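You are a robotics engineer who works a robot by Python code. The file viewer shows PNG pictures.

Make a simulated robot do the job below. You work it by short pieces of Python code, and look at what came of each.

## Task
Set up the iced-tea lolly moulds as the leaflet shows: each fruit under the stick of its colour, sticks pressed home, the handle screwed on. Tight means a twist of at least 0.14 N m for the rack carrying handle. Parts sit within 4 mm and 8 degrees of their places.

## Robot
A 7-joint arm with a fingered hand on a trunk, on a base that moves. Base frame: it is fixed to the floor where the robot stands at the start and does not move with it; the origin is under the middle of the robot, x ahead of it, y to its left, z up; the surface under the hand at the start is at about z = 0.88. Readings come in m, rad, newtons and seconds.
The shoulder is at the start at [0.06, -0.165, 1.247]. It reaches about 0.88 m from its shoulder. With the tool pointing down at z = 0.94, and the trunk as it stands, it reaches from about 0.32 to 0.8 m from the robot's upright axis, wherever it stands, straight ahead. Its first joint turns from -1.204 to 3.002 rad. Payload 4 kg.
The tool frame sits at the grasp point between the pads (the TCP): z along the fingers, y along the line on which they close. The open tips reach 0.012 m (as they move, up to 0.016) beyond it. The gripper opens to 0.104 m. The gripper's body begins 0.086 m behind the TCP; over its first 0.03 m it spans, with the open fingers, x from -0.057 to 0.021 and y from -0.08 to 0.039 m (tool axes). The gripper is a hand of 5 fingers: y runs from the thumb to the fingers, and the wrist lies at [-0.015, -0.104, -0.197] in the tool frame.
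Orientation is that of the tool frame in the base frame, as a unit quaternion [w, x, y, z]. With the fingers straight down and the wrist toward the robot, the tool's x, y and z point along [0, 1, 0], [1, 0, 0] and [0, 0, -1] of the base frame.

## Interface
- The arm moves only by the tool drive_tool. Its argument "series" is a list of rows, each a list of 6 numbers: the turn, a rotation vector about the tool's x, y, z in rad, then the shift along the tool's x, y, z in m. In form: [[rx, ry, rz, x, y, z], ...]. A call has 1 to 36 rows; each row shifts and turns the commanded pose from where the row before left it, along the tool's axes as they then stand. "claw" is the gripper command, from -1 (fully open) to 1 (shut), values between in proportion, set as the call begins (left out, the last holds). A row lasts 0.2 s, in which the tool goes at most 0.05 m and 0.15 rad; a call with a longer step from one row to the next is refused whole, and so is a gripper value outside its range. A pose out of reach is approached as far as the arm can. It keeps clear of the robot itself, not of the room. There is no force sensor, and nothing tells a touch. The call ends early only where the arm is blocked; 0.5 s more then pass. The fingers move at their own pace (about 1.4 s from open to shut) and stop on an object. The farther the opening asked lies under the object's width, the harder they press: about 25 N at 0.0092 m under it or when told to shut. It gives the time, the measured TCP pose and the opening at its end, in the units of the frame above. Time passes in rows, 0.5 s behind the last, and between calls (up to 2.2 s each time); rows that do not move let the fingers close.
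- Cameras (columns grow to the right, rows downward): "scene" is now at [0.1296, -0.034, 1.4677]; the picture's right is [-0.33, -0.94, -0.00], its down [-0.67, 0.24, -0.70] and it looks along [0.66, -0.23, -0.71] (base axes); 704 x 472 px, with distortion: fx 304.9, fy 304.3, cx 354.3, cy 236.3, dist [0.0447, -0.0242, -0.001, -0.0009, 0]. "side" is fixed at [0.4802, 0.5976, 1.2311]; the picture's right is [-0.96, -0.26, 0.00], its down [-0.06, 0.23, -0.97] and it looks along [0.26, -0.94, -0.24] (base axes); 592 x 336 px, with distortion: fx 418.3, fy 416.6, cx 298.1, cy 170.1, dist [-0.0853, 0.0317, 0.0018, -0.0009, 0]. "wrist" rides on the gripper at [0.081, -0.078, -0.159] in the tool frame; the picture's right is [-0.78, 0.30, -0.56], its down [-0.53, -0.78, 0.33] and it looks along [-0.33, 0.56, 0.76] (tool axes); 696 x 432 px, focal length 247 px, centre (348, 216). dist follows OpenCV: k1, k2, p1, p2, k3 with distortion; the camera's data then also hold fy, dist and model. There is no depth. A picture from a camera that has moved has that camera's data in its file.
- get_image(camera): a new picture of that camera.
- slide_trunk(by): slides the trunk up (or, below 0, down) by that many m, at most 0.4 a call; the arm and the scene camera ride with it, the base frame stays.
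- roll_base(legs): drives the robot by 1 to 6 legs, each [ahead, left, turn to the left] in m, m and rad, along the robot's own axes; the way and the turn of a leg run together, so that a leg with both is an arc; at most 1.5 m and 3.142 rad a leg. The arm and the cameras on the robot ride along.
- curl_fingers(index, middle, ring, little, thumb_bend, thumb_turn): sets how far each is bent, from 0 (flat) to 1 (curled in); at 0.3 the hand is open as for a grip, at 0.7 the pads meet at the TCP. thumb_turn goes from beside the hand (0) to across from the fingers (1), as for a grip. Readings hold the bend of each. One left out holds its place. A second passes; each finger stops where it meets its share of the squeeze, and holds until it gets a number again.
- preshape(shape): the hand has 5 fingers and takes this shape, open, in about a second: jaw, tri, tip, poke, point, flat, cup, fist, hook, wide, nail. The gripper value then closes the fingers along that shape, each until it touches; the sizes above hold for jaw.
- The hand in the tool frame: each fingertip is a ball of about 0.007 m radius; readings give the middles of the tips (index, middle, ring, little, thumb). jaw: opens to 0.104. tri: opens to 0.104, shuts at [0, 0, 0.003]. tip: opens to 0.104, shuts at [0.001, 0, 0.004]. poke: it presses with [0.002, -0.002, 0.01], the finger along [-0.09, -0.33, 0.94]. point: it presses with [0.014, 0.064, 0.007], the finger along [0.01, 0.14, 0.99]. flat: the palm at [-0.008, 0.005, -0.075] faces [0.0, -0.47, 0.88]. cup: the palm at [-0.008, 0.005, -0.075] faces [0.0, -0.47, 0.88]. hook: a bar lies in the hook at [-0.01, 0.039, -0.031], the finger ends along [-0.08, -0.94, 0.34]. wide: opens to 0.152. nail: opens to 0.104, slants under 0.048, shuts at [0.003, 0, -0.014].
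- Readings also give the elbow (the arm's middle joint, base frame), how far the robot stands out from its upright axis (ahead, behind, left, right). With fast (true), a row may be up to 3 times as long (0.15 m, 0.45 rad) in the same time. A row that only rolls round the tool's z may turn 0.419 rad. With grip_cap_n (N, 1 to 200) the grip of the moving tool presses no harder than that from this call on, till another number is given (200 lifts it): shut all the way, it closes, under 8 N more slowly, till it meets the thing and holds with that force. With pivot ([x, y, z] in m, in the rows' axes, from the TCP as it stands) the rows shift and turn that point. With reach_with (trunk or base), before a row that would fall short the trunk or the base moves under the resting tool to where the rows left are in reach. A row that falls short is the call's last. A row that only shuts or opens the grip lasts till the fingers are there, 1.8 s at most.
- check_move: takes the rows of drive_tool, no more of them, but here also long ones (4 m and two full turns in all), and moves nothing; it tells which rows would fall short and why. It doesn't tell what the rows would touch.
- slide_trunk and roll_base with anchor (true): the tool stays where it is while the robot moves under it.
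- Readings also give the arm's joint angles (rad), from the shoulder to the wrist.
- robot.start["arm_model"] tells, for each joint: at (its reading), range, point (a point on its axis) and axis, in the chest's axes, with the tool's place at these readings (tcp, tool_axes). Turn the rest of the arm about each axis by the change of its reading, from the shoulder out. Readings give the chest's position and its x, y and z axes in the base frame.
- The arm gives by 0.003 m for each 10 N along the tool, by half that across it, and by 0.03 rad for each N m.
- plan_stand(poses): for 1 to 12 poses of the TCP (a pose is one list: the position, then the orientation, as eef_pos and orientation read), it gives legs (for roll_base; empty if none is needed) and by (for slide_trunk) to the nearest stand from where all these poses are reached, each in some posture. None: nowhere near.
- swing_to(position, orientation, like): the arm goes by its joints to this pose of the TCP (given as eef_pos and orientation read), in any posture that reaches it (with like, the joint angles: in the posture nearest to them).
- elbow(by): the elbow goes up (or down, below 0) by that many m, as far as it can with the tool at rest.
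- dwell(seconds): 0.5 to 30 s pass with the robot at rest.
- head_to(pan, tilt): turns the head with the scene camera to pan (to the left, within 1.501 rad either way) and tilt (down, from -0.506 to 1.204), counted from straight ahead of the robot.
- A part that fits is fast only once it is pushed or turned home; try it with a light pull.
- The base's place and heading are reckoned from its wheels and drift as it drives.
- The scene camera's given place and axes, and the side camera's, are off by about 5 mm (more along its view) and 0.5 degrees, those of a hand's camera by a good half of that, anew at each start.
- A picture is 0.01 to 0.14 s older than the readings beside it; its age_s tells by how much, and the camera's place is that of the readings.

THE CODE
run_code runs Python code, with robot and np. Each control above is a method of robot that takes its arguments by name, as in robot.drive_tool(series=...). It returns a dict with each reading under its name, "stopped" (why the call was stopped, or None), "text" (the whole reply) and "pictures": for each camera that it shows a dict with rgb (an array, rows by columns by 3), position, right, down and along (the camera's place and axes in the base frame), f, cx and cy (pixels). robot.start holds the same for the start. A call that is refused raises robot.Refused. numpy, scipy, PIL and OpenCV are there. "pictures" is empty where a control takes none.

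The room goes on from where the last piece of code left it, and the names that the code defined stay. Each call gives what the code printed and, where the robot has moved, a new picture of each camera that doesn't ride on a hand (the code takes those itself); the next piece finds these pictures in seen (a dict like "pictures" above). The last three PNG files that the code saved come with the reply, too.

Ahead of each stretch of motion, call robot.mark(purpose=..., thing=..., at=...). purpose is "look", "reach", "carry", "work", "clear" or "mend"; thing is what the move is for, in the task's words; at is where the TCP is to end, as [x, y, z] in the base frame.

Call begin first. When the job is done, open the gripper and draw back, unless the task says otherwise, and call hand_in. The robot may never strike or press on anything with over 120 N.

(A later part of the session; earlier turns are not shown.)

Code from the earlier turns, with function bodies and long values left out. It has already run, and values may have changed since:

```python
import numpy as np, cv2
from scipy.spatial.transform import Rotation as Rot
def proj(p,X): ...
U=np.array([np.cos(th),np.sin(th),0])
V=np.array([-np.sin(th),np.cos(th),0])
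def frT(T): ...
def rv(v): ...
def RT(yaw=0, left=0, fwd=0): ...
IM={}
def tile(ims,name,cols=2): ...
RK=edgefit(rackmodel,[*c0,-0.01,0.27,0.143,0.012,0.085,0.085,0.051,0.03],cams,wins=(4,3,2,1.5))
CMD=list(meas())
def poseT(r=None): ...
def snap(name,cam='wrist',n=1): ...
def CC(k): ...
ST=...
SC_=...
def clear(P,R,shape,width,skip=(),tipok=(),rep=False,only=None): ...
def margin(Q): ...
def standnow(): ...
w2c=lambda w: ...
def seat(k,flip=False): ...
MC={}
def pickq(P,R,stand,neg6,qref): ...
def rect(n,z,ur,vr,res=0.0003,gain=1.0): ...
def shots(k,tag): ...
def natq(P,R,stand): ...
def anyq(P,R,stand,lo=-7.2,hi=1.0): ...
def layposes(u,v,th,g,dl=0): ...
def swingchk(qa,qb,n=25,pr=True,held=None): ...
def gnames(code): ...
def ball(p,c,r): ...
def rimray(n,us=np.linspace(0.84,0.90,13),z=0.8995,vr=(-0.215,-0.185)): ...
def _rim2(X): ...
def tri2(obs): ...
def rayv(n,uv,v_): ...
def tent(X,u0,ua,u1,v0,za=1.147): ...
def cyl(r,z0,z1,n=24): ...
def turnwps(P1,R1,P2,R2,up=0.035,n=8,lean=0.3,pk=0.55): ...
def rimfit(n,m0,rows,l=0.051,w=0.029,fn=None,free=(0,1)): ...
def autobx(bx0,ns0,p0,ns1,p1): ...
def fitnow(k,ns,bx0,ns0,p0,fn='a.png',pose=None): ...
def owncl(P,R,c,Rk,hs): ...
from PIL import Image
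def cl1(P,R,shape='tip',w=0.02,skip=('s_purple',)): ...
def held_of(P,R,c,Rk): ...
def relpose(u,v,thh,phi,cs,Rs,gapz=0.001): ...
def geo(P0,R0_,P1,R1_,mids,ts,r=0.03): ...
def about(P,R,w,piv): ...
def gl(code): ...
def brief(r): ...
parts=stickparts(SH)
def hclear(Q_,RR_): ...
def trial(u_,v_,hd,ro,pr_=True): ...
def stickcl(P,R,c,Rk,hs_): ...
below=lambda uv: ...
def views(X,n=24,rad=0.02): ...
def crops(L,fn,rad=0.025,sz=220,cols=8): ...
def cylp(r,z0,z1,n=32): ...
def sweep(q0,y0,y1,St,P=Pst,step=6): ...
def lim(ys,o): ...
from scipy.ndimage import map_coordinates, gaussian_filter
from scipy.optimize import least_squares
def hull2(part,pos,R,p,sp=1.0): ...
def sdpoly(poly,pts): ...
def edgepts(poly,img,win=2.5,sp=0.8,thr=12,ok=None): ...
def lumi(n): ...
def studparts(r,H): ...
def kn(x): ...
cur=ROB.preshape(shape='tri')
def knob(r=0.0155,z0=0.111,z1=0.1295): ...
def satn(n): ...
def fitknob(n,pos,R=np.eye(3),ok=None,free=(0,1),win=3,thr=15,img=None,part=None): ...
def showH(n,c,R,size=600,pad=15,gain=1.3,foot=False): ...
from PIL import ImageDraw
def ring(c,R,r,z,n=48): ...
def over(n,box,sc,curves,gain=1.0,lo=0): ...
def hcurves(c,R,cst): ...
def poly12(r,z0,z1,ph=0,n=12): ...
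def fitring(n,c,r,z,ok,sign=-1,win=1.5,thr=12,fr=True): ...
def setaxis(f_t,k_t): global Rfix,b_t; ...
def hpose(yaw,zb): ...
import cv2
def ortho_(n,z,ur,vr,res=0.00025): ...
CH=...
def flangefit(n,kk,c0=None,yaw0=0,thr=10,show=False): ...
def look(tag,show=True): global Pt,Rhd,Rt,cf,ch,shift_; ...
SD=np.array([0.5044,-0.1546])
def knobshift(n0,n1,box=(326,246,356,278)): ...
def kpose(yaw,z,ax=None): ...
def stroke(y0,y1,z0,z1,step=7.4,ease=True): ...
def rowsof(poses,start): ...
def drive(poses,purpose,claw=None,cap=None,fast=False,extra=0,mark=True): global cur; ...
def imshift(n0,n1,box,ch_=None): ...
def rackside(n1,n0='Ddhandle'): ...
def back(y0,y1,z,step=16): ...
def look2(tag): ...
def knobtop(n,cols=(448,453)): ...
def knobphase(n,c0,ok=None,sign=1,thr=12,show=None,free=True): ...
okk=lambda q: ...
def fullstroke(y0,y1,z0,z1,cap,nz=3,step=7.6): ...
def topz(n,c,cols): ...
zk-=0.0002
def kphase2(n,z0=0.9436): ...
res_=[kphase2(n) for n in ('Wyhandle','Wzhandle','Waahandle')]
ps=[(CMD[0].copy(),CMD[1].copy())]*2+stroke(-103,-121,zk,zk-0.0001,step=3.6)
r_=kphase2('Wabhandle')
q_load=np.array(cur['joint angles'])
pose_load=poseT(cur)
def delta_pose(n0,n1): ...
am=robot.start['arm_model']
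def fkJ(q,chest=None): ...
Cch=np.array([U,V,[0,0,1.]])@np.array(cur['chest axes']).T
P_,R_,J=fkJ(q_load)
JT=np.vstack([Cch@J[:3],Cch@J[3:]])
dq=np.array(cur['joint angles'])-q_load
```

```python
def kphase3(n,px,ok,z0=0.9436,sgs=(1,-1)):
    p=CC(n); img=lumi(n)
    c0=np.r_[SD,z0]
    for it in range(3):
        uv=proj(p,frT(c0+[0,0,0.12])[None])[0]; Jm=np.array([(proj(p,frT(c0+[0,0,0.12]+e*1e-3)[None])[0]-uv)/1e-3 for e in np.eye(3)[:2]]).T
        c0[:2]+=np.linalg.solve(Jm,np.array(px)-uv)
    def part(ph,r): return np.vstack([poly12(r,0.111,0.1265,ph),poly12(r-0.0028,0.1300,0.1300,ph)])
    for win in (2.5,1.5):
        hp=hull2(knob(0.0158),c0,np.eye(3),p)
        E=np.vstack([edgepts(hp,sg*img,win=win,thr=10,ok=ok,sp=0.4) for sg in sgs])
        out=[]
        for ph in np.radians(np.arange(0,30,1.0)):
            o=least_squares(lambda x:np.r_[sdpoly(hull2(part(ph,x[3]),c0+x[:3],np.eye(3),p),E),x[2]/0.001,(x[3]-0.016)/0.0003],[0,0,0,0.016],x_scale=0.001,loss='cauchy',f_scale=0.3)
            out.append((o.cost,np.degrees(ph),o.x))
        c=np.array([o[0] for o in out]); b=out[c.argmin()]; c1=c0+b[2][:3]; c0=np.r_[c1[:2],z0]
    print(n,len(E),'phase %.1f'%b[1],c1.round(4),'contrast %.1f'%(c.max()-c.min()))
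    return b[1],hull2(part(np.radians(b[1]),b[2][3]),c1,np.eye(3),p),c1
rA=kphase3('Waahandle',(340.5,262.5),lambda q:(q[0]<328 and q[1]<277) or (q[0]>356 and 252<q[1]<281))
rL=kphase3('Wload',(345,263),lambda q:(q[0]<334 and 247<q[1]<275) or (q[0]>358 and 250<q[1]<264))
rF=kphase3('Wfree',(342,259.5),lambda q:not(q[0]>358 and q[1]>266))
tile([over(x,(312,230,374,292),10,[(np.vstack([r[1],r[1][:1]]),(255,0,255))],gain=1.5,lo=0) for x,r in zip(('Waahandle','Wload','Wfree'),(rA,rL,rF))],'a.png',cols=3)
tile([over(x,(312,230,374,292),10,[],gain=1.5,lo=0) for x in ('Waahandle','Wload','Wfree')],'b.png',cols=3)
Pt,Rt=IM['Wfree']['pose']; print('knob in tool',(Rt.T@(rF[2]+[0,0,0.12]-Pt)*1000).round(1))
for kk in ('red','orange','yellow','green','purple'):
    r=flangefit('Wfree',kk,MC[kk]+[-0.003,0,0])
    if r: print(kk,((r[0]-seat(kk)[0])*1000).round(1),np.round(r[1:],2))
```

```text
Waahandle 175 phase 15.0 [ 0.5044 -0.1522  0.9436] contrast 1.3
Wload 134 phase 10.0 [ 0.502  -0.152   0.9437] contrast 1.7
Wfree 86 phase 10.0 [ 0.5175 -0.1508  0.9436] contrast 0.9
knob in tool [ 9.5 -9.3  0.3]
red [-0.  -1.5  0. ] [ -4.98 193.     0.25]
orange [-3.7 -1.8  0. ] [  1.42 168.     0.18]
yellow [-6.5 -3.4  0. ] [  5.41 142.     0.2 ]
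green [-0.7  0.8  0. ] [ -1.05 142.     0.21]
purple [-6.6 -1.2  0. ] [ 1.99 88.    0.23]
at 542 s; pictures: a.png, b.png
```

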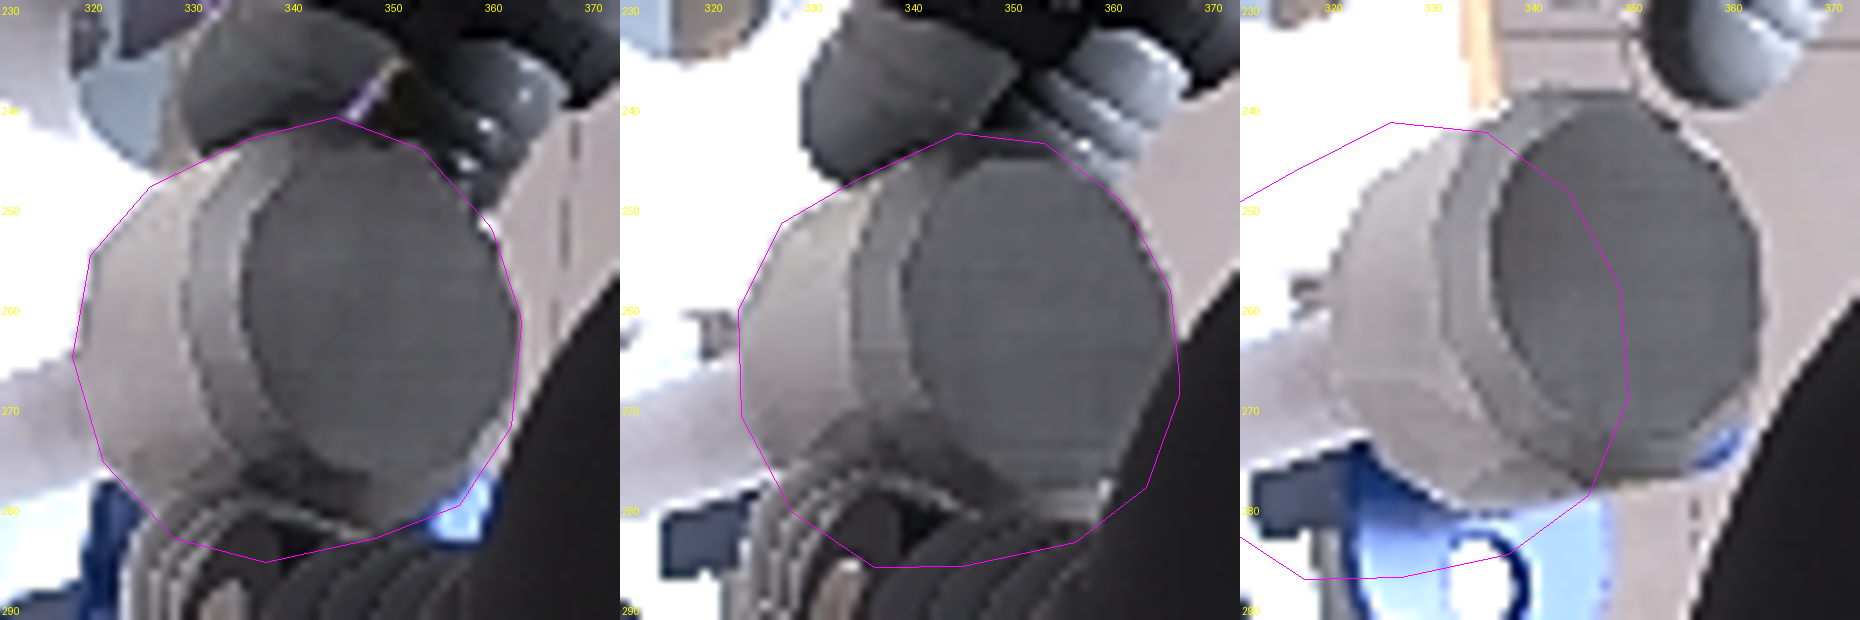

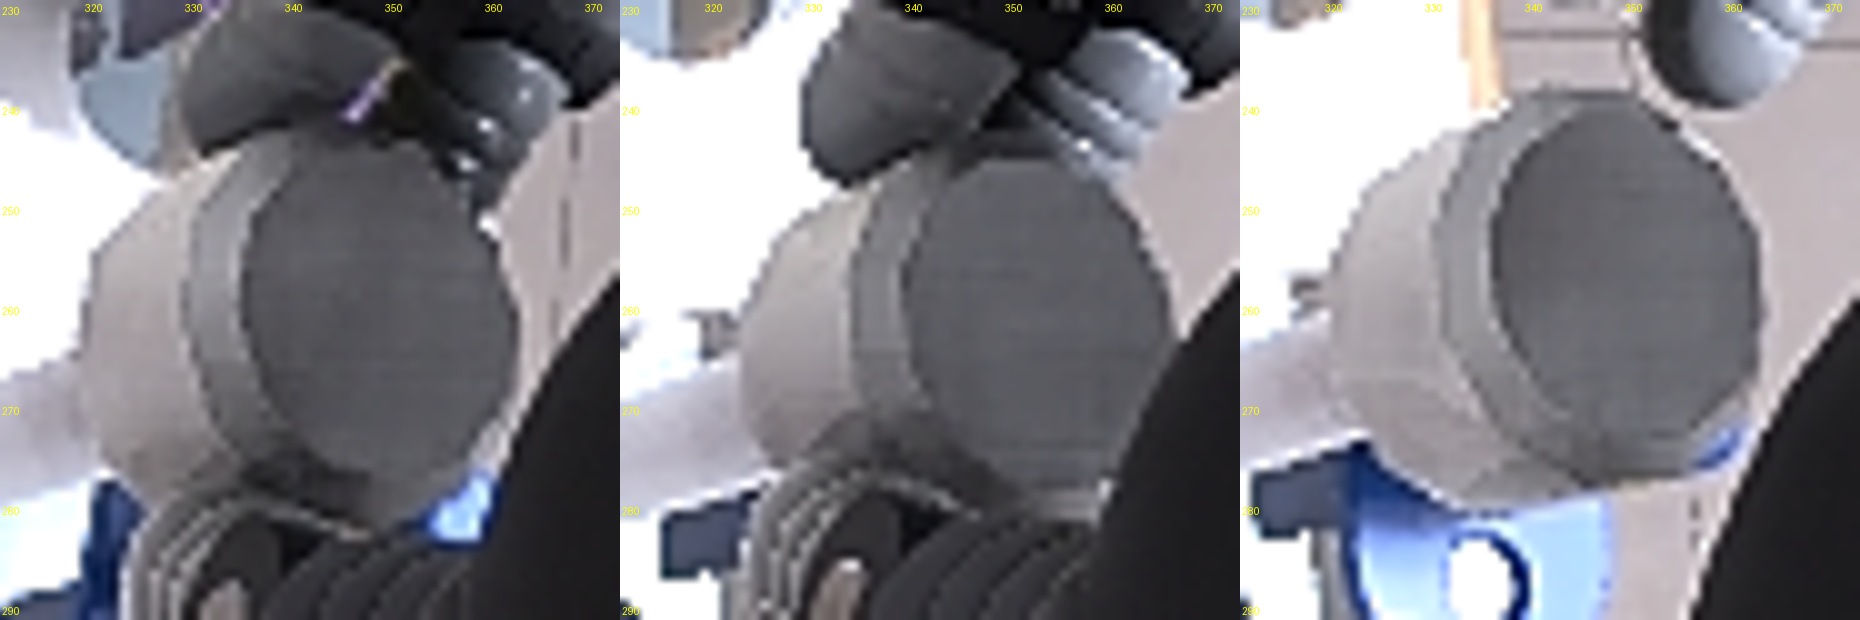

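```python
def kphase3(n,px,ok,z0=0.9436,sgs=(1,-1)):
    p=CC(n); img=lumi(n)
    c0=np.r_[SD,z0]
    for it in range(3):
        uv=proj(p,frT(c0+[0,0,0.12])[None])[0]; Jm=np.array([(proj(p,frT(c0+[0,0,0.12]+e*1e-3)[None])[0]-uv)/1e-3 for e in np.eye(3)[:2]]).T
        c0[:2]+=np.linalg.solve(Jm,np.array(px)-uv)
    def part(ph,r): return np.vstack([poly12(r,0.111,0.1265,ph),poly12(r-0.0028,0.1300,0.1300,ph)])
    for win in (2.0,1.5):
        hp=hull2(knob(0.0158),c0,np.eye(3),p)
        E=np.vstack([edgepts(hp,sg*img,win=win,thr=10,ok=ok,sp=0.4) for sg in sgs])
        out=[]
        for ph in np.radians(np.arange(0,30,1.0)):
            o=least_squares(lambda x:np.r_[sdpoly(hull2(part(ph,x[3]*1e-3+0.016),c0+x[:3]*1e-3,np.eye(3),p),E),x[2]/1,x[3]/0.3],[0.01,0.01,0.01,0.01],bounds=(-2,2),loss='cauchy',f_scale=0.3)
            out.append((o.cost,np.degrees(ph),o.x*1e-3))
        c=np.array([o[0] for o in out]); b=out[c.argmin()]; c1=c0+b[2][:3]; c0=np.r_[c1[:2],z0]
    print(n,len(E),'phase %.1f'%b[1],c1.round(4),'contrast %.1f'%(c.max()-c.min()))
    return b[1],hull2(part(np.radians(b[1]),b[2][3]+0.016),c1,np.eye(3),p),c1
rF=kphase3('Wfree',(341.5,259),lambda q:not(q[0]>358 and q[1]>266),sgs=(-1,))
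rY=kphase3('Wyhandle',(339,263),lambda q:True,sgs=(1,))
for n_,r in (('Wfree',rF),('Wyhandle',rY)):
    Pt,Rt=IM[n_]['pose']; print('knob in tool',(Rt.T@(r[2]+[0,0,0.12]-Pt)*1000).round(1))
Pt,Rt=IM['Waahandle']['pose']; print('aa',(Rt.T@(rA[2]+[0,0,0.12]-Pt)*1000).round(1))
Pt,Rt=IM['Wload']['pose']; print('load',(Rt.T@(rL[2]+[0,0,0.12]-Pt)*1000).round(1))
over('Wfree',(312,230,374,292),12,[(np.vstack([rF[1],rF[1][:1]]),(255,0,255))],gain=1.5).save('a.png')
S=standnow(); qn=np.array(cur['joint angles'])
ys,oo=sweep(qn,-121,-200,S,P=CMD[0],step=4); print(lim(ys,oo))
```

```text
Wfree 274 phase 18.0 [ 0.5032 -0.1542  0.9437] contrast 1.8
Wyhandle 309 phase 19.0 [ 0.5026 -0.1555  0.9456] contrast 5.8
knob in tool [-1.   0.9  0.2]
knob in tool [ 0.1 -4.2 -0.7]
aa [-1.5 -2.3  0.4]
load [-5.3 -1.3  0.6]
(-188, array([ 0.09,  1.9 , -0.72,  1.09,  2.01, -1.85,  2.86]))
at 542 s; pictures: a.png
```

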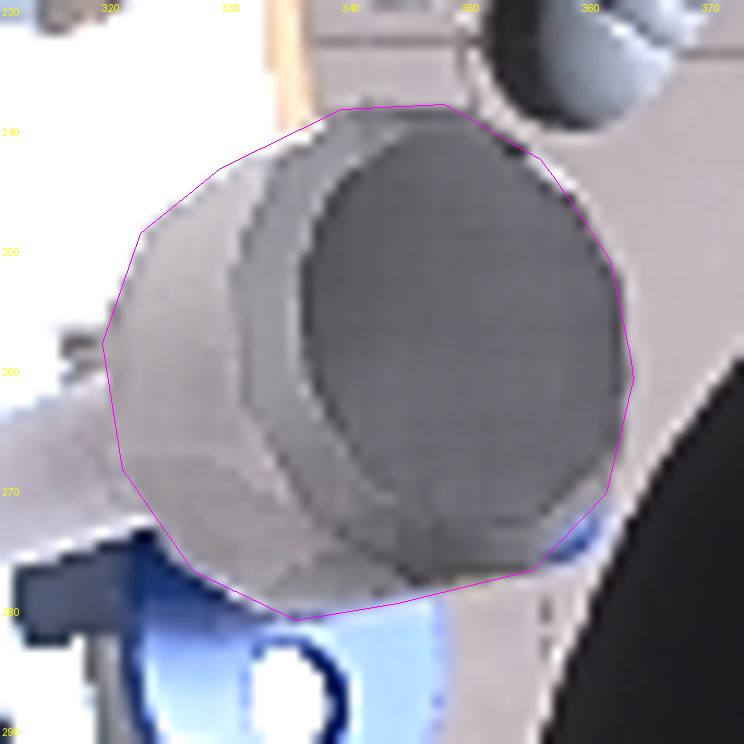

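```python
KC=CMD[0]+CMD[1]@[-0.001,0.0009,0.0024]; AX=KC[:2].copy(); zk=KC[2]-0.0005; print(KC)
def kp2(yaw,z,kx,ky=-0.001):
    R=RT(yaw); return np.r_[AX,z]-R@[kx,ky,0.0024],R
p0=kp2(-121,zk,0.0006)
ps=[p0]*5+[kp2(-121,zk-0.001,0.0006)]
for i,s in enumerate(np.linspace(0,1,7)[1:]):
    ps.append(kp2(-121-16*s,zk-0.001-0.0008*s,0.0006-0.0026*min(1,s*1.2)))
drive(ps,'work',claw=1,cap=16)
snap('Wload2','wrist',8); snap('Dload2','side',8); q_load=np.array(cur['joint angles']); pose_load=poseT(cur)
rackside('Dload2','Dfree')
tile([over(x,(312,230,374,292),10,[],gain=1.5,lo=0) for x in ('Wload','Wfree','Wload2')],'a.png',cols=3)
for kk in ('red','orange','yellow','green','purple'):
    r=flangefit('Wload2',kk,MC[kk]+[-0.003,0,0])
    if r: print(kk,((r[0]-seat(kk)[0])*1000).round(1),np.round(r[1:],2))
```

```text
[ 0.5033 -0.1547  1.0609]
t 544.7 stop None P [ 0.502  -0.1567  1.0626] w 0.0238 q [ 0.24  2.13 -0.93  1.58  1.68 -1.45  2.35]
  err mm [-0.8  0.3  2.1] deg [0.11 0.09 0.64] tips [[8.8, 16.9, 3.0], [-8.8, 19.2, 3.3], [-5.3, -20.1, 1.8]]
Dload2 {'red': [0.02, -0.19], 'purple': [-0.0, -0.01], 'green': [-0.01, -0.01], 'blue': [0.01, 0.01], 'cornerL': [-0.04, 0.01], 'cornerF': [-0.02, -0.02], 'packet': [0.05, 0.01]}
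red [ 0.5 -1.9  0. ] [ -6.3  193.     0.19]
orange [-3.6 -2.   0. ] [  0.53 173.     0.22]
yellow [-6.8 -3.4  0. ] [  4.36 157.     0.22]
green [-0.2  0.8  0. ] [ -3.05 112.     0.24]
purple [-6.8 -0.6  0. ] [  1.54 106.     0.22]
at 545 s; pictures: scene, side, a.png
```

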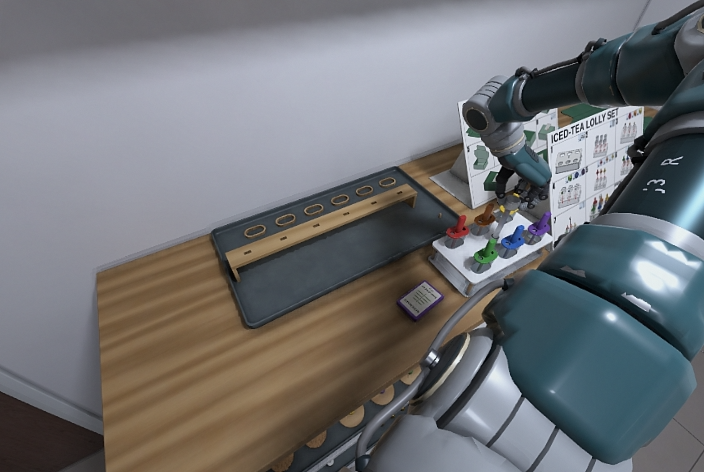

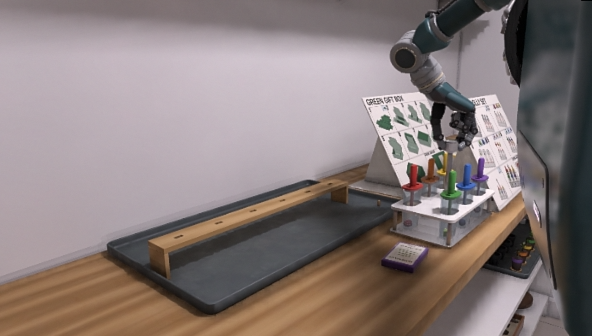

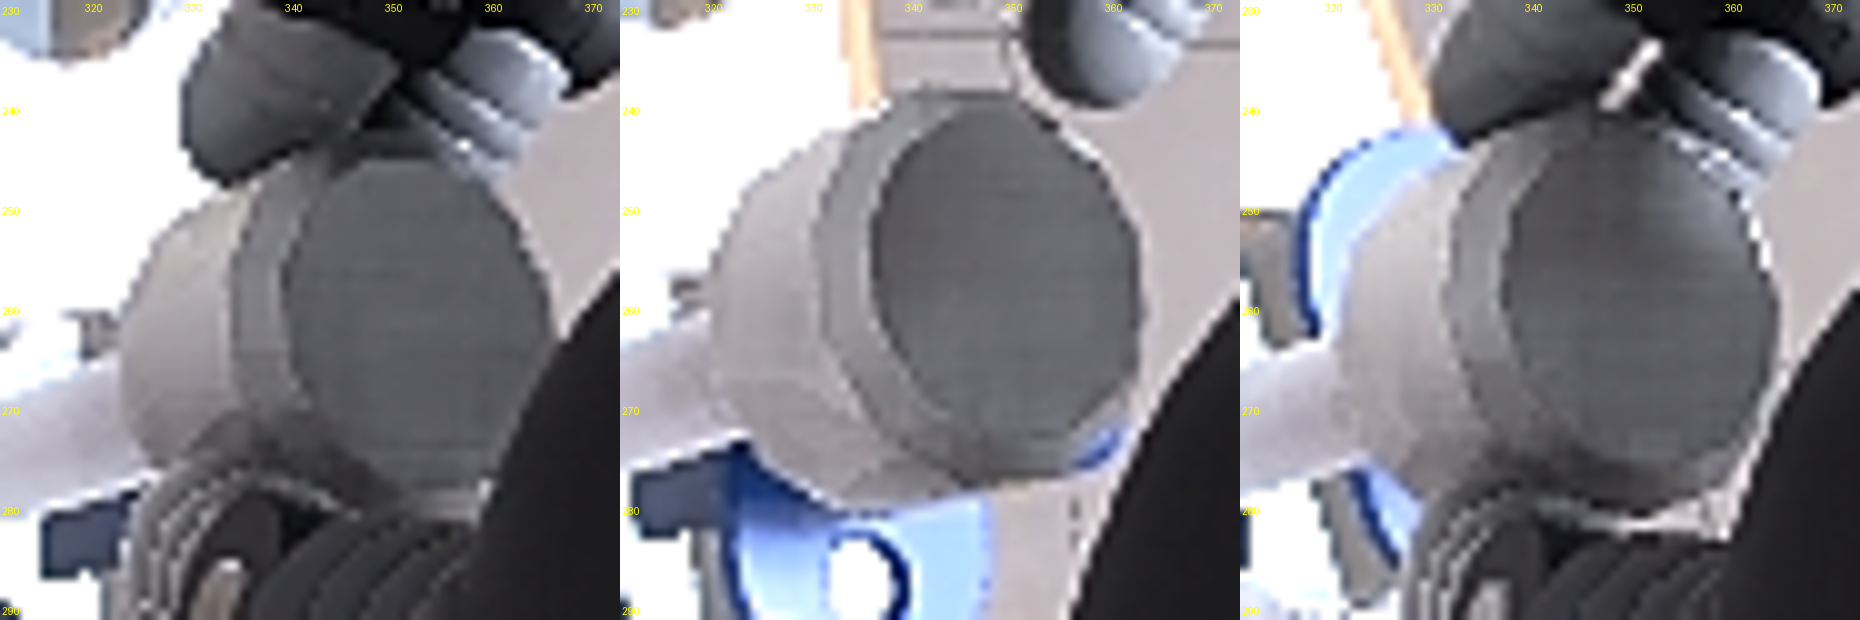

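```python
drive([(CMD[0].copy(),CMD[1].copy())]*2,'clear',claw=w2c(0.056))
snap('Wfree2','wrist',8); snap('Dfree2','side',8); snap('Sfree2','scene',4)
dq=np.array(cur['joint angles'])-q_load; JT2=fkJ(q_load)[2]; JT2=np.vstack([Cch@JT2[:3],Cch@JT2[3:]])
print('dq',dq,'joints:',(JT2@dq)[:3]*1000,np.degrees((JT2@dq)[3:]))
def delta2(n0,n1):
    p=CC(n0); g=lambda n:cv2.GaussianBlur(cv2.cvtColor(IM[n]['rgb'].astype(np.uint8),cv2.COLOR_RGB2GRAY),(0,0),0.8); A,B=g(n0),g(n1)
    Cm=np.array([p['right'],p['down'],p['along']]).T; o=np.array(p['position']); TB=np.array([U,V,[0,0,1.]])
    m=np.full_like(A,255); cv2.fillPoly(m,[np.array([(275,225),(400,155),(450,155),(600,255),(696,265),(696,432),(480,432),(470,380),(420,320),(370,345),(300,325),(275,295)])],0); m[:8]=0;m[-8:]=0;m[:,:8]=0;m[:,-8:]=0
    pts=cv2.goodFeaturesToTrack(A,400,0.015,6,mask=m)
    q,st_,_=cv2.calcOpticalFlowPyrLK(A,B,pts,None,winSize=(13,13),maxLevel=2); bk,_,_=cv2.calcOpticalFlowPyrLK(B,A,q,None,winSize=(13,13),maxLevel=2)
    ok=(st_[:,0]>0)&(np.linalg.norm(bk-pts,axis=2)[:,0]<0.1); X=[];U1=[];near=[]
    for a,b_ in zip(pts[ok,0],q[ok,0]):
        r=np.array([(a[0]-p['cx'])/p['f'],(a[1]-p['cy'])/p['f'],1]); d=TB@Cm@r; oT=TB@o
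        s=(0.92-oT[2])/d[2] if d[2]<-0.05 else 99; Xw=oT+s*d
        if s<90 and Xw[0]>0.40 and Xw[1]>-0.45: near.append(1)
        elif s>=90 or Xw[0]<0.33: s=min(-oT[2]/d[2] if d[2]<-0.05 else 99,2.2/np.linalg.norm(d)); near.append(0)
        else: continue
        X.append(r*s);U1.append(b_)
    X=np.array(X);U1=np.array(U1)
    def f(x):
        Y=(X-x[3:])@rv(x[:3]); return np.r_[Y[:,0]/Y[:,2]*p['f']+p['cx']-U1[:,0],Y[:,1]/Y[:,2]*p['f']+p['cy']-U1[:,1]]
    r=least_squares(f,np.zeros(6),loss='soft_l1',f_scale=0.15,x_scale=[0.01]*3+[0.003]*3)
    w=TB@Cm@r.x[:3]; t=TB@Cm@r.x[3:]; Pt,Rt=IM[n0]['pose']; tt=t+np.cross(w,Pt-TB@o)
    print('near',sum(near),'far',len(near)-sum(near),'med %.2f'%np.median(np.abs(r.fun)),'rot deg',np.degrees(w).round(3),'tcp mm',(tt*1000).round(2),'twist N m %.2f'%(-w[2]/0.03))
delta2('Wload2','Wfree2'); delta2('Wload','Wfree')
rF2=kphase3('Wfree2',(341.5,260),lambda q:not(q[0]>358 and q[1]>266),sgs=(-1,))
Image.fromarray(IM['Wfree2']['rgb']).resize((1392,864),Image.LANCZOS).save('a.png')
```

```text
t 546.4 stop None P [ 0.5035 -0.1558  1.0624] w 0.0562 q [ 0.24  2.13 -0.93  1.58  1.69 -1.45  2.36]
  err mm [-0.4  1.2  1.1] deg [0.21 0.15 0.22] tips [[9.3, 34.2, 4.2], [-9.3, 35.2, 3.3], [0.8, -36.7, 2.6]]
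dq [ 0.    -0.003  0.002 -0.003  0.004 -0.003  0.003] joints: [ 0.5229  0.7848 -0.6892] [ 0.1854 -0.0912 -0.3473]
near 119 far 89 med 0.09 rot deg [ 0.062 -0.053 -0.368] tcp mm [ 0.41  0.23 -0.83] twist N m 0.21
near 115 far 49 med 0.23 rot deg [ 0.581  0.302 -0.54 ] tcp mm [-2.6   3.56 -0.18] twist N m 0.31
Wfree2 183 phase 6.0 [ 0.5033 -0.1547  0.9436] contrast 2.2
at 546 s; pictures: scene, side, a.png
```

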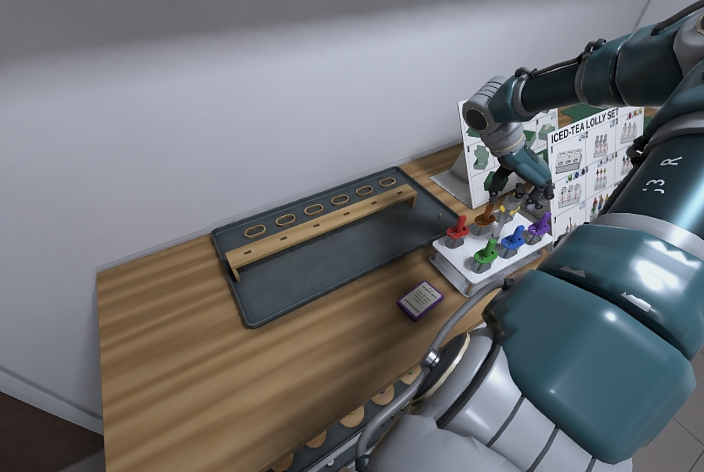

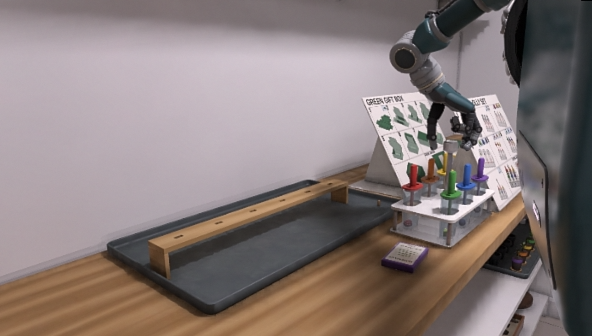

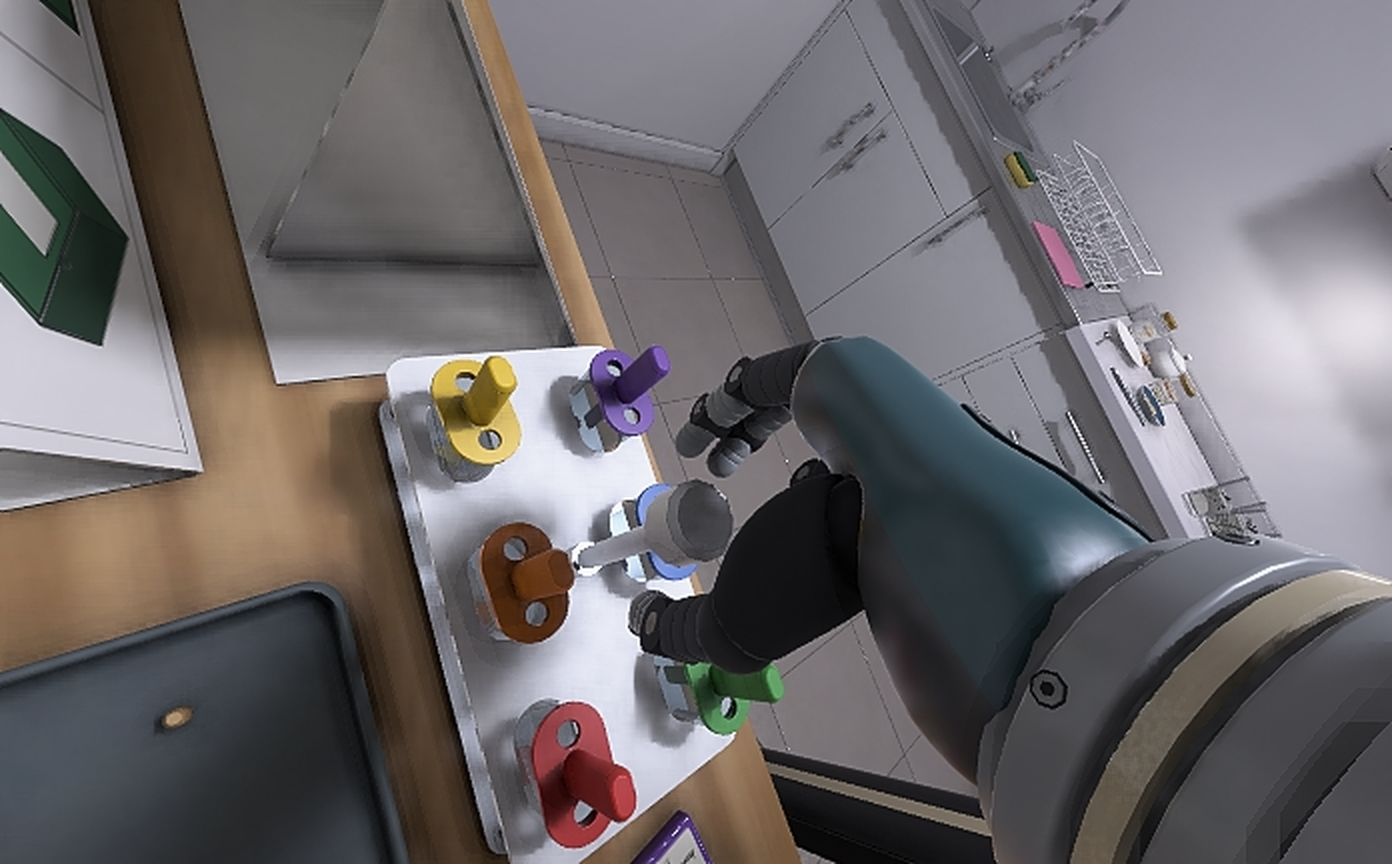

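```python
def rackedge(n,which,c=(0.503,-0.154),thr=8):
    # long edges of the top plate, fitted in the rectified picture
    uc=c[0]+which*RK[5]/2
    a,u,v=ortho_(n,0.9436,(uc-0.007,uc+0.007),(c[1]-0.115,c[1]+0.115),res=0.0002)
    g=gaussian_filter(a.mean(2),(1.5,4)); gr=-which*np.gradient(g,axis=0); j=gr.argmax(0); w=gr.max(0); ok=(w>np.percentile(w,35))&(j>3)&(j<len(u)-4)
    o=least_squares(lambda x:(x[0]+x[1]*(v[ok]-c[1])-u[j[ok]])*1000,[uc,0],loss='cauchy',f_scale=0.3)
    return o.x[0],-np.degrees(np.arctan(o.x[1])),np.median(np.abs(o.fun))
for n in ('Wdhandle','Wyhandle','Waahandle','Wfree','Wfree2'):
    print(n,'back',np.round(rackedge(n,1),4),'front',np.round(rackedge(n,-1),4))
    print('   ',{kk:(round(float(r[1]+np.degrees(RK[3])),1),r[2]) for kk in ('red','orange','yellow','green','blue','purple') for r in [flangefit(n,kk,MC[kk]+([-0.003,0,0] if 'free' in n else [0,0,0]))] if r and r[2]>85})
im=rect('Wfree2',0.9811,(0.42,0.59),(-0.30,-0.01),res=0.00022)[0]; (im if hasattr(im,'save') else Image.fromarray(im.astype(np.uint8))).save('a.png')
tile([over(x,(312,230,374,292),10,[(np.vstack([r[1],r[1][:1]]),(255,0,255))],gain=1.5,lo=0) for x,r in zip(('Wfree','Wfree2'),(rF,rF2))],'b.png',cols=2)
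```

```text
Wdhandle back [0.5726 0.1118 0.7499] front [0.4286 0.1554 0.1819]
    {'red': (-3.1, 107), 'yellow': (5.3, 147), 'green': (1.0, 122), 'blue': (-1.8, 157), 'purple': (0.9, 182)}
Wyhandle back [ 0.5725 -0.2628  2.1497] front [ 0.429  -0.1534  0.1049]
    {'red': (-3.8, 93), 'yellow': (4.8, 133), 'green': (0.4, 128), 'blue': (-2.4, 163), 'purple': (0.9, 212)}
Waahandle back [ 0.5774 -0.739   0.0643] front [ 0.435  -0.3322  2.9124]
    {'red': (-4.6, 230), 'orange': (1.9, 165), 'yellow': (5.3, 131), 'green': (-0.3, 142)}
Wfree back [ 0.5787 -1.5948  0.1885] front [ 0.4339 -2.2443  1.3268]
    {'red': (-5.1, 193), 'orange': (1.3, 168), 'yellow': (5.3, 142), 'green': (-1.2, 142), 'purple': (1.8, 88)}
Wfree2 back [ 0.5791 -1.8168  0.1303] front [ 0.4333 -1.8849  0.7401]
    {'red': (-6.1, 193), 'orange': (0.4, 172), 'yellow': (4.5, 158), 'blue': (-3.2, 90), 'purple': (0.6, 105)}
at 546 s; pictures: a.png, b.png
```

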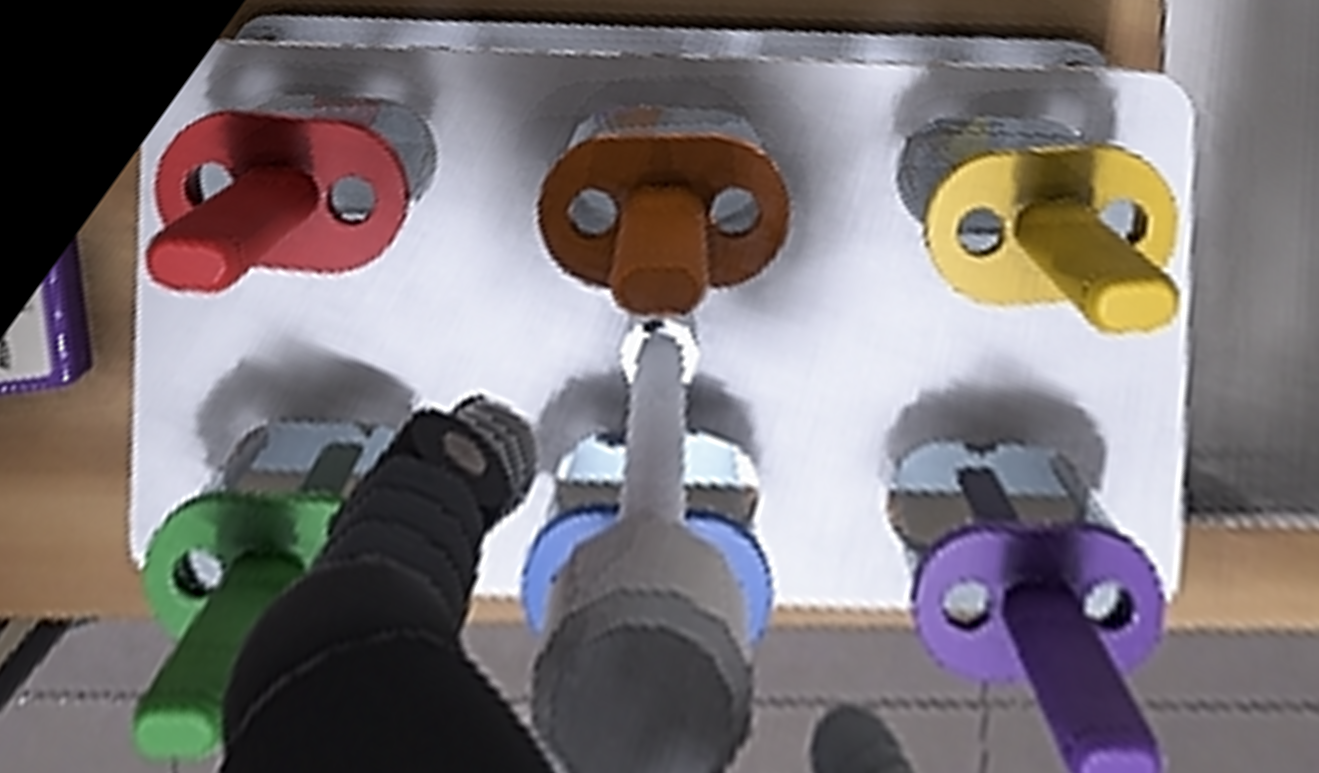

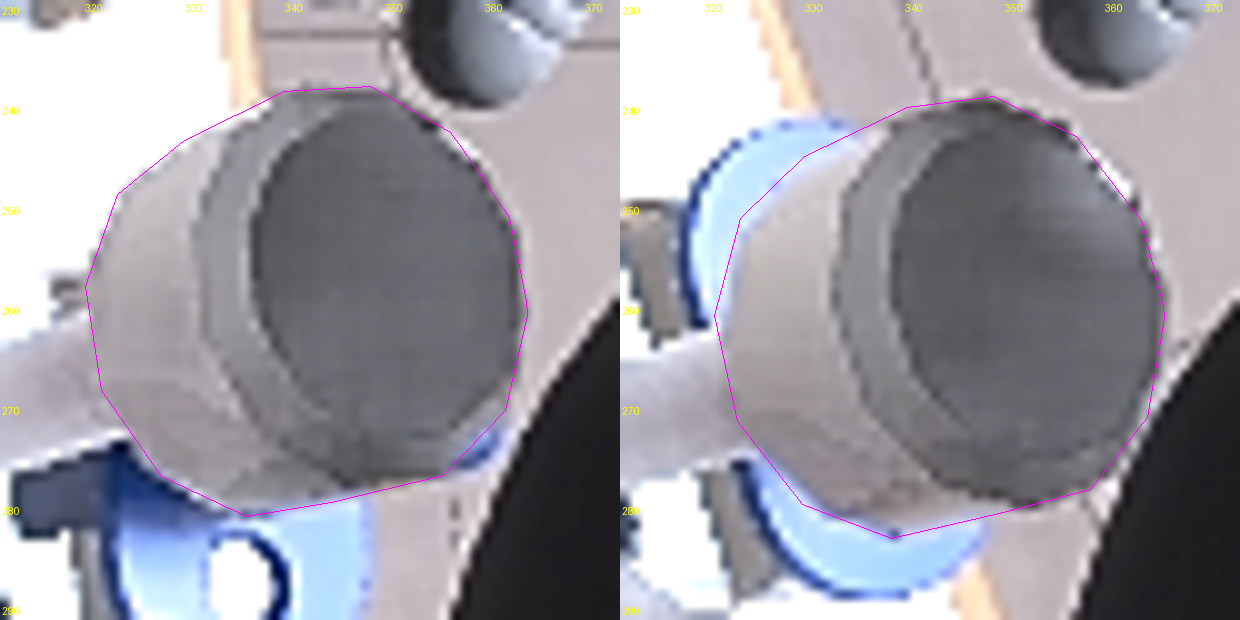

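```python
def stad(L,W,z,n=16):
    r=W/2; a=np.linspace(-np.pi/2,np.pi/2,n); c=(L-W)/2
    return np.vstack([np.c_[c+r*np.cos(a),r*np.sin(a),np.full(n,z)],np.c_[-c-r*np.cos(a),-r*np.sin(a),np.full(n,z)]])
def flangefit2(n,kk,c0,yaw0):
    p=CC(n); img=gaussian_filter(CH[kk](p['rgb'].astype(float)),0.4); Rs0=seat(kk)[1]
    x=np.array([0,0,yaw0,0,0,0.0])
    def hp_(x):
        return hull2(np.vstack([stad(0.0553+x[3]*1e-3,0.0338+x[3]*1e-3+x[5]*1e-3,0.0049),stad(0.0553+x[3]*1e-3,0.0338+x[3]*1e-3+x[5]*1e-3,0.0005+x[4]*1e-3)]),np.array([c0[0]+x[0]*1e-3,c0[1]+x[1]*1e-3,0.9762]),rv([0,0,np.radians(x[2])])@Rs0,p)
    for w_ in (3,2,1.5):
        hh=hull2(parts[0],np.array([c0[0]+x[0]*1e-3,c0[1]+x[1]*1e-3,0.9762]),Rs0,p)
        E=edgepts(hp_(x),img,win=w_,thr=18,ok=lambda q:sdpoly(hh,q[None])[0]>2.5,sp=0.6)
        if len(E)<110: return None
        o=least_squares(lambda x:np.r_[sdpoly(hp_(x),E),x[4]/3,x[5]/1],x+1e-3,loss='cauchy',f_scale=0.3); x=o.x
    az=np.degrees(np.arctan2(*((np.array([U,V])@p['position']-c0[:2])[::-1])))
    return x,len(E),az
def holefit(n,kk,c,yaw):
    a,u,v=ortho_(n,0.9811,(c[0]-0.016,c[0]+0.016),(c[1]-0.03,c[1]+0.03),res=0.0002); a=gaussian_filter(a,(2,2,0))
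    gu,gv=np.gradient(a,axis=(0,1)); p=CC(n); hh=hull2(parts[0],c,seat(kk)[1],p); t=np.linspace(0,2*np.pi,60,endpoint=False); out=[]
    for s in (1,-1):
        h0=c[:2]+s*0.016*np.array([-np.sin(np.radians(yaw)),np.cos(np.radians(yaw))]); best=(-1,)
        vis=sdpoly(hh,proj(p,frT(np.c_[h0[0]+0.005*np.cos(t),h0[1]+0.005*np.sin(t),np.full(60,0.9811)])))>1.0
        if vis.sum()<36: return None
        for du in np.arange(-0.002,0.00201,0.0001):
            for dv in np.arange(-0.002,0.00201,0.0002):
                iu=(h0[0]+du+0.005*np.cos(t[vis])-u[0])/0.0002; iv=(h0[1]+dv+0.005*np.sin(t[vis])-v[0])/0.0002
                i=np.round(iu).astype(int); j=np.round(iv).astype(int)
                sc=np.sqrt(np.linalg.norm(gu[i,j]*np.cos(t[vis])[:,None]+gv[i,j]*np.sin(t[vis])[:,None],axis=1)).mean()
                if sc>best[0]: best=(sc,h0+[du,dv])
        out.append(best[1])
    d=out[0]-out[1]; return np.degrees(np.arctan2(-d[0],d[1])),np.linalg.norm(d)*1000
for t in ['d','e','g','h','k','m','o','r','u','y','i','p','s','w','z','j','l','n','q','t','x','aa']:
    n='W%shandle'%t; r=flangefit2(n,'yellow',np.array([0.5445,-0.2395,0.9762]),5)
    if r:
        c=np.array([0.5445+r[0][0]*1e-3,-0.2395+r[0][1]*1e-3,0.9762]); h=holefit(n,'yellow',c,r[0][2])
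        print(t,'az %.0f'%r[2],'yaw %.1f'%r[0][2],r[0][3:].round(1),r[1],'holes',None if h is None else np.round(h,1))
for n in ('Wfree','Wload2','Wfree2'):
    r=flangefit2(n,'yellow',np.array([0.540,-0.2415,0.9762]),5); c=np.array([0.540+r[0][0]*1e-3,-0.2415+r[0][1]*1e-3,0.9762]); h=holefit(n,'yellow',c,r[0][2])
    print(n,'az %.0f'%r[2],'yaw %.1f'%r[0][2],r[0][3:].round(1),r[1],'holes',None if h is None else np.round(h,1),'rack',round(rackedge(n,1)[1],2))
```

```text
d az 161 yaw 5.2 [-0.3  0.6 -0.2] 140 holes [ 6.3 32.1]
e az 159 yaw 5.6 [ 0.   1.1 -0. ] 143 holes [ 7.4 32.9]
g az 158 yaw 7.0 [0.3 2.6 0.2] 144 holes [ 7.4 32. ]
h az 158 yaw 6.8 [0.1 2.1 0.3] 146 holes [ 7.4 32. ]
k az 163 yaw 6.9 [0.3 2.6 0.1] 155 holes [ 7.8 31.9]
m az 163 yaw 6.8 [0.3 2.1 0.6] 152 holes [ 7.3 32. ]
o az 163 yaw 6.2 [-0.   2.1 -0. ] 153 holes [ 6.9 32. ]
r az 163 yaw 6.4 [0.2 2.7 0.1] 142 holes [ 7.4 31.9]
u az 163 yaw 6.2 [-0.1  0.8 -0.8] 151 holes [ 8.2 32.1]
y az 163 yaw 5.2 [-0.2  0.9 -0.7] 144 holes [ 7.6 31.7]
j az 46 yaw 4.0 [ 0.2  3.7 -0. ] 212 holes [ 3.5 32. ]
l az 42 yaw 5.7 [-0.   0.7 -0.4] 225 holes [ 3.4 32.1]
n az 42 yaw 4.4 [-0.1  2.3  0.1] 223 holes [ 2.8 31.7]
q az 42 yaw 5.8 [ 0.   2.2 -0.2] 224 holes [ 3.9 32.1]
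t az 42 yaw 5.6 [-0.1  1.3 -0.3] 225 holes [ 3.7 31.9]
x az 27 yaw 5.1 [ 0.2  2.9 -0.2] 255 holes [ 5.2 31.8]
aa az 69 yaw 4.1 [-0.2  3.2 -0. ] 171 holes None
Wfree az 58 yaw 4.8 [-0.5  1.3 -0.1] 187 holes None rack -1.59
Wload2 az 47 yaw 3.4 [-0.2  2.1 -0.1] 208 holes [ 3.7 31.4] rack 0.13
Wfree2 az 47 yaw 3.6 [-0.   3.1 -0. ] 208 holes [ 4.3 31.8] rack -1.82
at 546 s; pictures: none, as the robot has not moved
```

```python
print([n for n in IM if 'yellow' in n or 'lemon' in n])
ims=[]
for n,z in (('Wf3lemon',0.9762),('Whyellow',0.9762),('Wiyellow',0.9811),('Wkyellow',0.9811),('Wpyellow',0.9811),('Wyhandle',0.9436),('Wfree2',0.9436),('Wxhandle',0.9436)):
    if n not in IM: continue
    a,u,v=ortho_(n,z,(0.515,0.575),(-0.283,-0.195),res=0.0002)
    lo,hi=np.percentile(a,2),np.percentile(a,99); im=Image.fromarray(np.clip((a[::-1,::-1]-lo)/(hi-lo)*255,0,255).astype(np.uint8)); d=ImageDraw.Draw(im); d.text((3,3),n,fill=(255,0,0))
    for uu in (0.531,0.561): y=(0.575-uu)/0.0002; d.line([(0,y),(40,y)],fill=(255,0,0)); d.line([(400,y),(440,y)],fill=(255,0,0))
    ims.append(im)
tile(ims,'a.png',cols=4)
```

```text
['Walemon', 'Wblemon', 'Wglemon', 'Wf1lemon', 'Wf2lemon', 'Df2lemon', 'Wf3lemon', 'Df3lemon', 'Wayellow', 'Wbyellow', 'Wlyellow', 'Dlyellow', 'Wryellow', 'Dryellow', 'Sryellow', 'Wsyellow', 'Dsyellow', 'Whyellow', 'Dhyellow', 'Shyellow', 'Wiyellow', 'Diyellow', 'Siyellow', 'Wjyellow', 'Djyellow', 'Sjyellow', 'Wkyellow', 'Dkyellow', 'Skyellow', 'Wmyellow', 'Dmyellow', 'Smyellow', 'Dpyellow', 'Wpyellow']
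at 546 s; pictures: a.png
```

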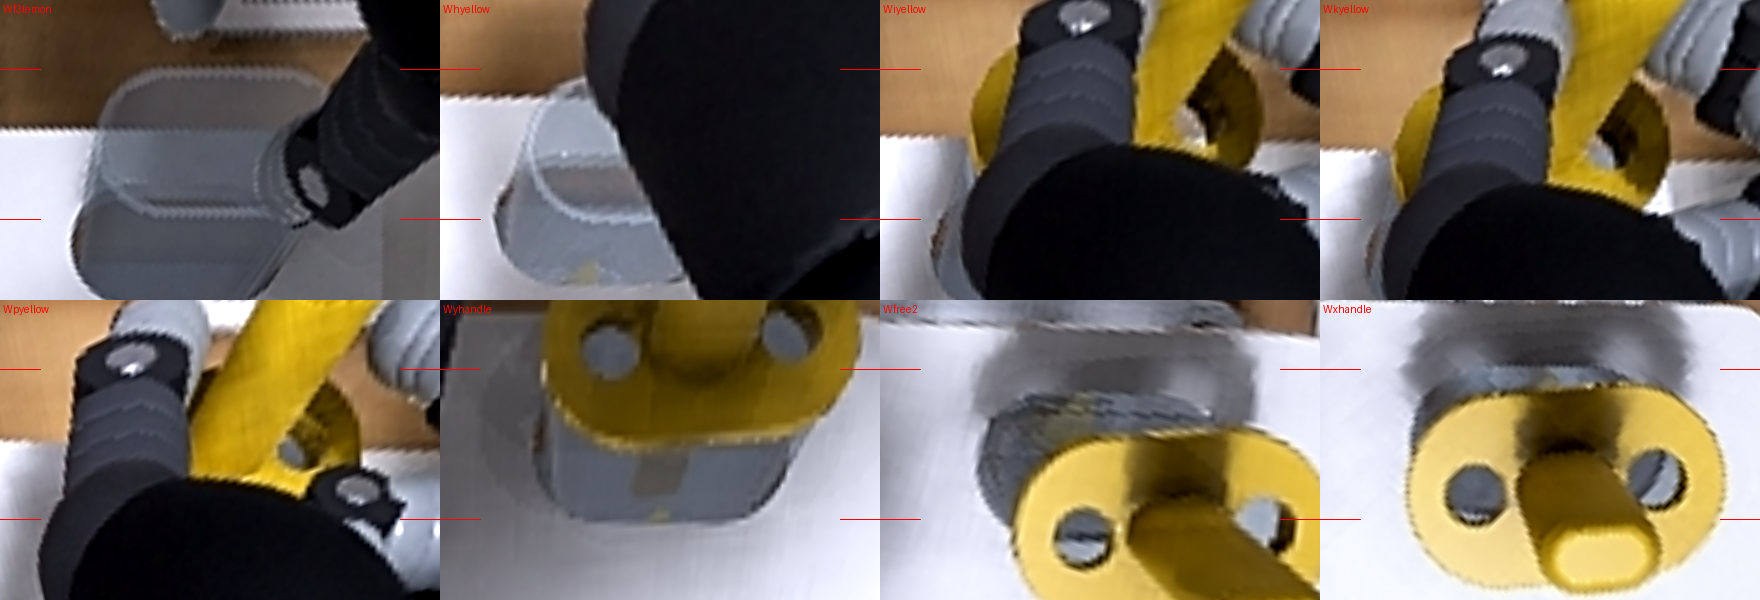

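```python
HCn=np.array([0.5030,-0.1546,0.9436])
def sdhandle(X):
    d=np.linalg.norm(X[...,:2]-HCn[:2],axis=-1); z=X[...,2]-HCn[2]
    def cy(r,z0,z1):
        a=d-r; b=np.maximum(z0-z,z-z1); return np.minimum(np.maximum(a,b),0)+np.hypot(np.maximum(a,0),np.maximum(b,0))
    return np.minimum(cy(0.016,0.111,0.131),cy(0.0095,0,0.111))
SC_['handle']=sdhandle
r=flangefit('Wfree2','yellow',np.array([0.540,-0.2415,0.9762]),4); cY=r[0].copy(); print(cY,r[1:])
rk=kphase3('Wfree2',(343,260),lambda q:not(q[0]>358 and q[1]>266),sgs=(-1,))
for kk in MC:
    rr=flangefit('Wfree2',kk,MC[kk]+[-0.003,0,0])
    if rr and rr[2]>85: ST[kk][0]=rr[0].copy()
S=standnow(); qn=np.array(cur['joint angles'])
for shape,w_ in (('tri',0.034),('tip',0.032),('tip',0.024)):
  for yaw in ((-86,) if w_>0.03 else (-176,4)):
    for left,fwd in ((0,0),(0,15),(0,25),(15,0),(-15,0)):
        R=RT(yaw)@rv(np.radians([fwd,left,0])); P=cY+[0,0,0.040]-R@[0,0,0.0035]
        o=clear(P,R,shape,w_,skip=('s_yellow',),rep=True); q_=pickq(P,R,S,True,qn)
        print(shape,yaw,left,fwd,R[:,2].round(2),{a:round(float(b)) for a,b in list(o.items())[:3]},q_.round(2),'m %.2f'%margin(q_[None])[0])
```

```text
[ 0.5399 -0.2417  0.9762] (np.float64(4.548405398311402), 158, np.float64(0.19959331193295715))
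Wfree2 266 phase 11.0 [ 0.503  -0.1545  0.9437] contrast 3.4
tri -86 0 0 [ 0.  0. -1.] {'leaflet': 18, 'handle': 31, 'cups': 32} [ 0.17  2.11 -1.17  1.46  1.54 -0.67  1.64] m 0.45
tri -86 0 15 [-0.02  0.26 -0.97] {'leaflet': 8, 'cups': 25, 's_orange': 43} [ 0.32  2.02 -1.2   1.2   1.98 -0.85  1.1 ] m 0.55
tri -86 0 25 [-0.03  0.42 -0.91] {'leaflet': -5, 'cups': 21, 's_orange': 47} [ 0.35  1.92 -1.17  0.97  2.18 -1.03  0.85] m 0.65
tri -86 15 0 [ 0.26  0.02 -0.97] {'leaflet': 15, 'handle': 24, 'cups': 30} [ 0.3   2.16 -1.36  1.56  1.32 -0.39  1.97] m 0.40
tri -86 -15 0 [-0.26 -0.02 -0.97] {'leaflet': 23, 'cups': 29, 's_orange': 34} [ 0.15  1.98 -0.98  1.32  1.47 -1.04  1.44] m 0.58
tip -86 0 0 [ 0.  0. -1.] {'leaflet': 26, 'cups': 32, 'handle': 32} [ 0.17  2.11 -1.17  1.46  1.54 -0.67  1.64] m 0.45
tip -86 0 15 [-0.02  0.26 -0.97] {'leaflet': 7, 'cups': 26, 's_orange': 44} [ 0.32  2.02 -1.2   1.2   1.98 -0.85  1.1 ] m 0.55
tip -86 0 25 [-0.03  0.42 -0.91] {'leaflet': -5, 'cups': 22, 's_orange': 48} [ 0.35  1.92 -1.17  0.97  2.18 -1.03  0.85] m 0.65
tip -86 15 0 [ 0.26  0.02 -0.97] {'leaflet': 20, 'handle': 24, 'cups': 32} [ 0.3   2.16 -1.36  1.56  1.32 -0.39  1.97] m 0.40
tip -86 -15 0 [-0.26 -0.02 -0.97] {'leaflet': 29, 'cups': 32, 's_orange': 34} [ 0.15  1.98 -0.98  1.32  1.47 -1.04  1.44] m 0.58
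tip -176 0 0 [ 0.  0. -1.] {'handle': 24, 'cups': 32, 'leaflet': 41} [ 1.72  1.33 -2.35  0.33  1.71 -1.85  2.28] m 0.16
tip -176 0 15 [ 0.26  0.02 -0.97] {'handle': 21, 'cups': 28, 's_purple': 32} [-0.01  1.77 -0.65  0.77  1.96 -1.59  2.44] m 0.42
tip -176 0 25 [ 0.42  0.03 -0.91] {'handle': 22, 's_purple': 25, 'cups': 25} [ 0.33  1.87 -1.05  0.93  2.11 -1.39  2.44] m 0.56
tip -176 15 0 [ 0.02 -0.26 -0.97] {'handle': 4, 's_orange': 32, 'cups': 32} [-0.75  2.02 -0.54  0.86  2.26 -1.42  2.62] m 0.38
Traceback (most recent call last):
  File "code378", line 18, in <module>
    o=clear(P,R,shape,w_,skip=('s_yellow',),rep=True); q_=pickq(P,R,S,True,qn)
                                                          ~~~~~^^^^^^^^^^^^^^^
  File "code138", line 5, in pickq
    d,Q,E=ikall(P,R,stand,72);m=np.minimum(margin(Q),0.4);ok=((Q[:,5]<0)==neg6)&(Q[:,2]<0.5);c=m-0.12*np.linalg.norm((Q-qref)[:,:4],axis=1)-0.02*np.abs(Q-qref)[:,4:].sum(1)-9*~ok;return Q[np.argmax(c)]
                                                                                                                                                                                            ~~~~~~~~~^^^
ValueError: attempt to get argmax of an empty sequence
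at 546 s; pictures: none, as the robot has not moved
```

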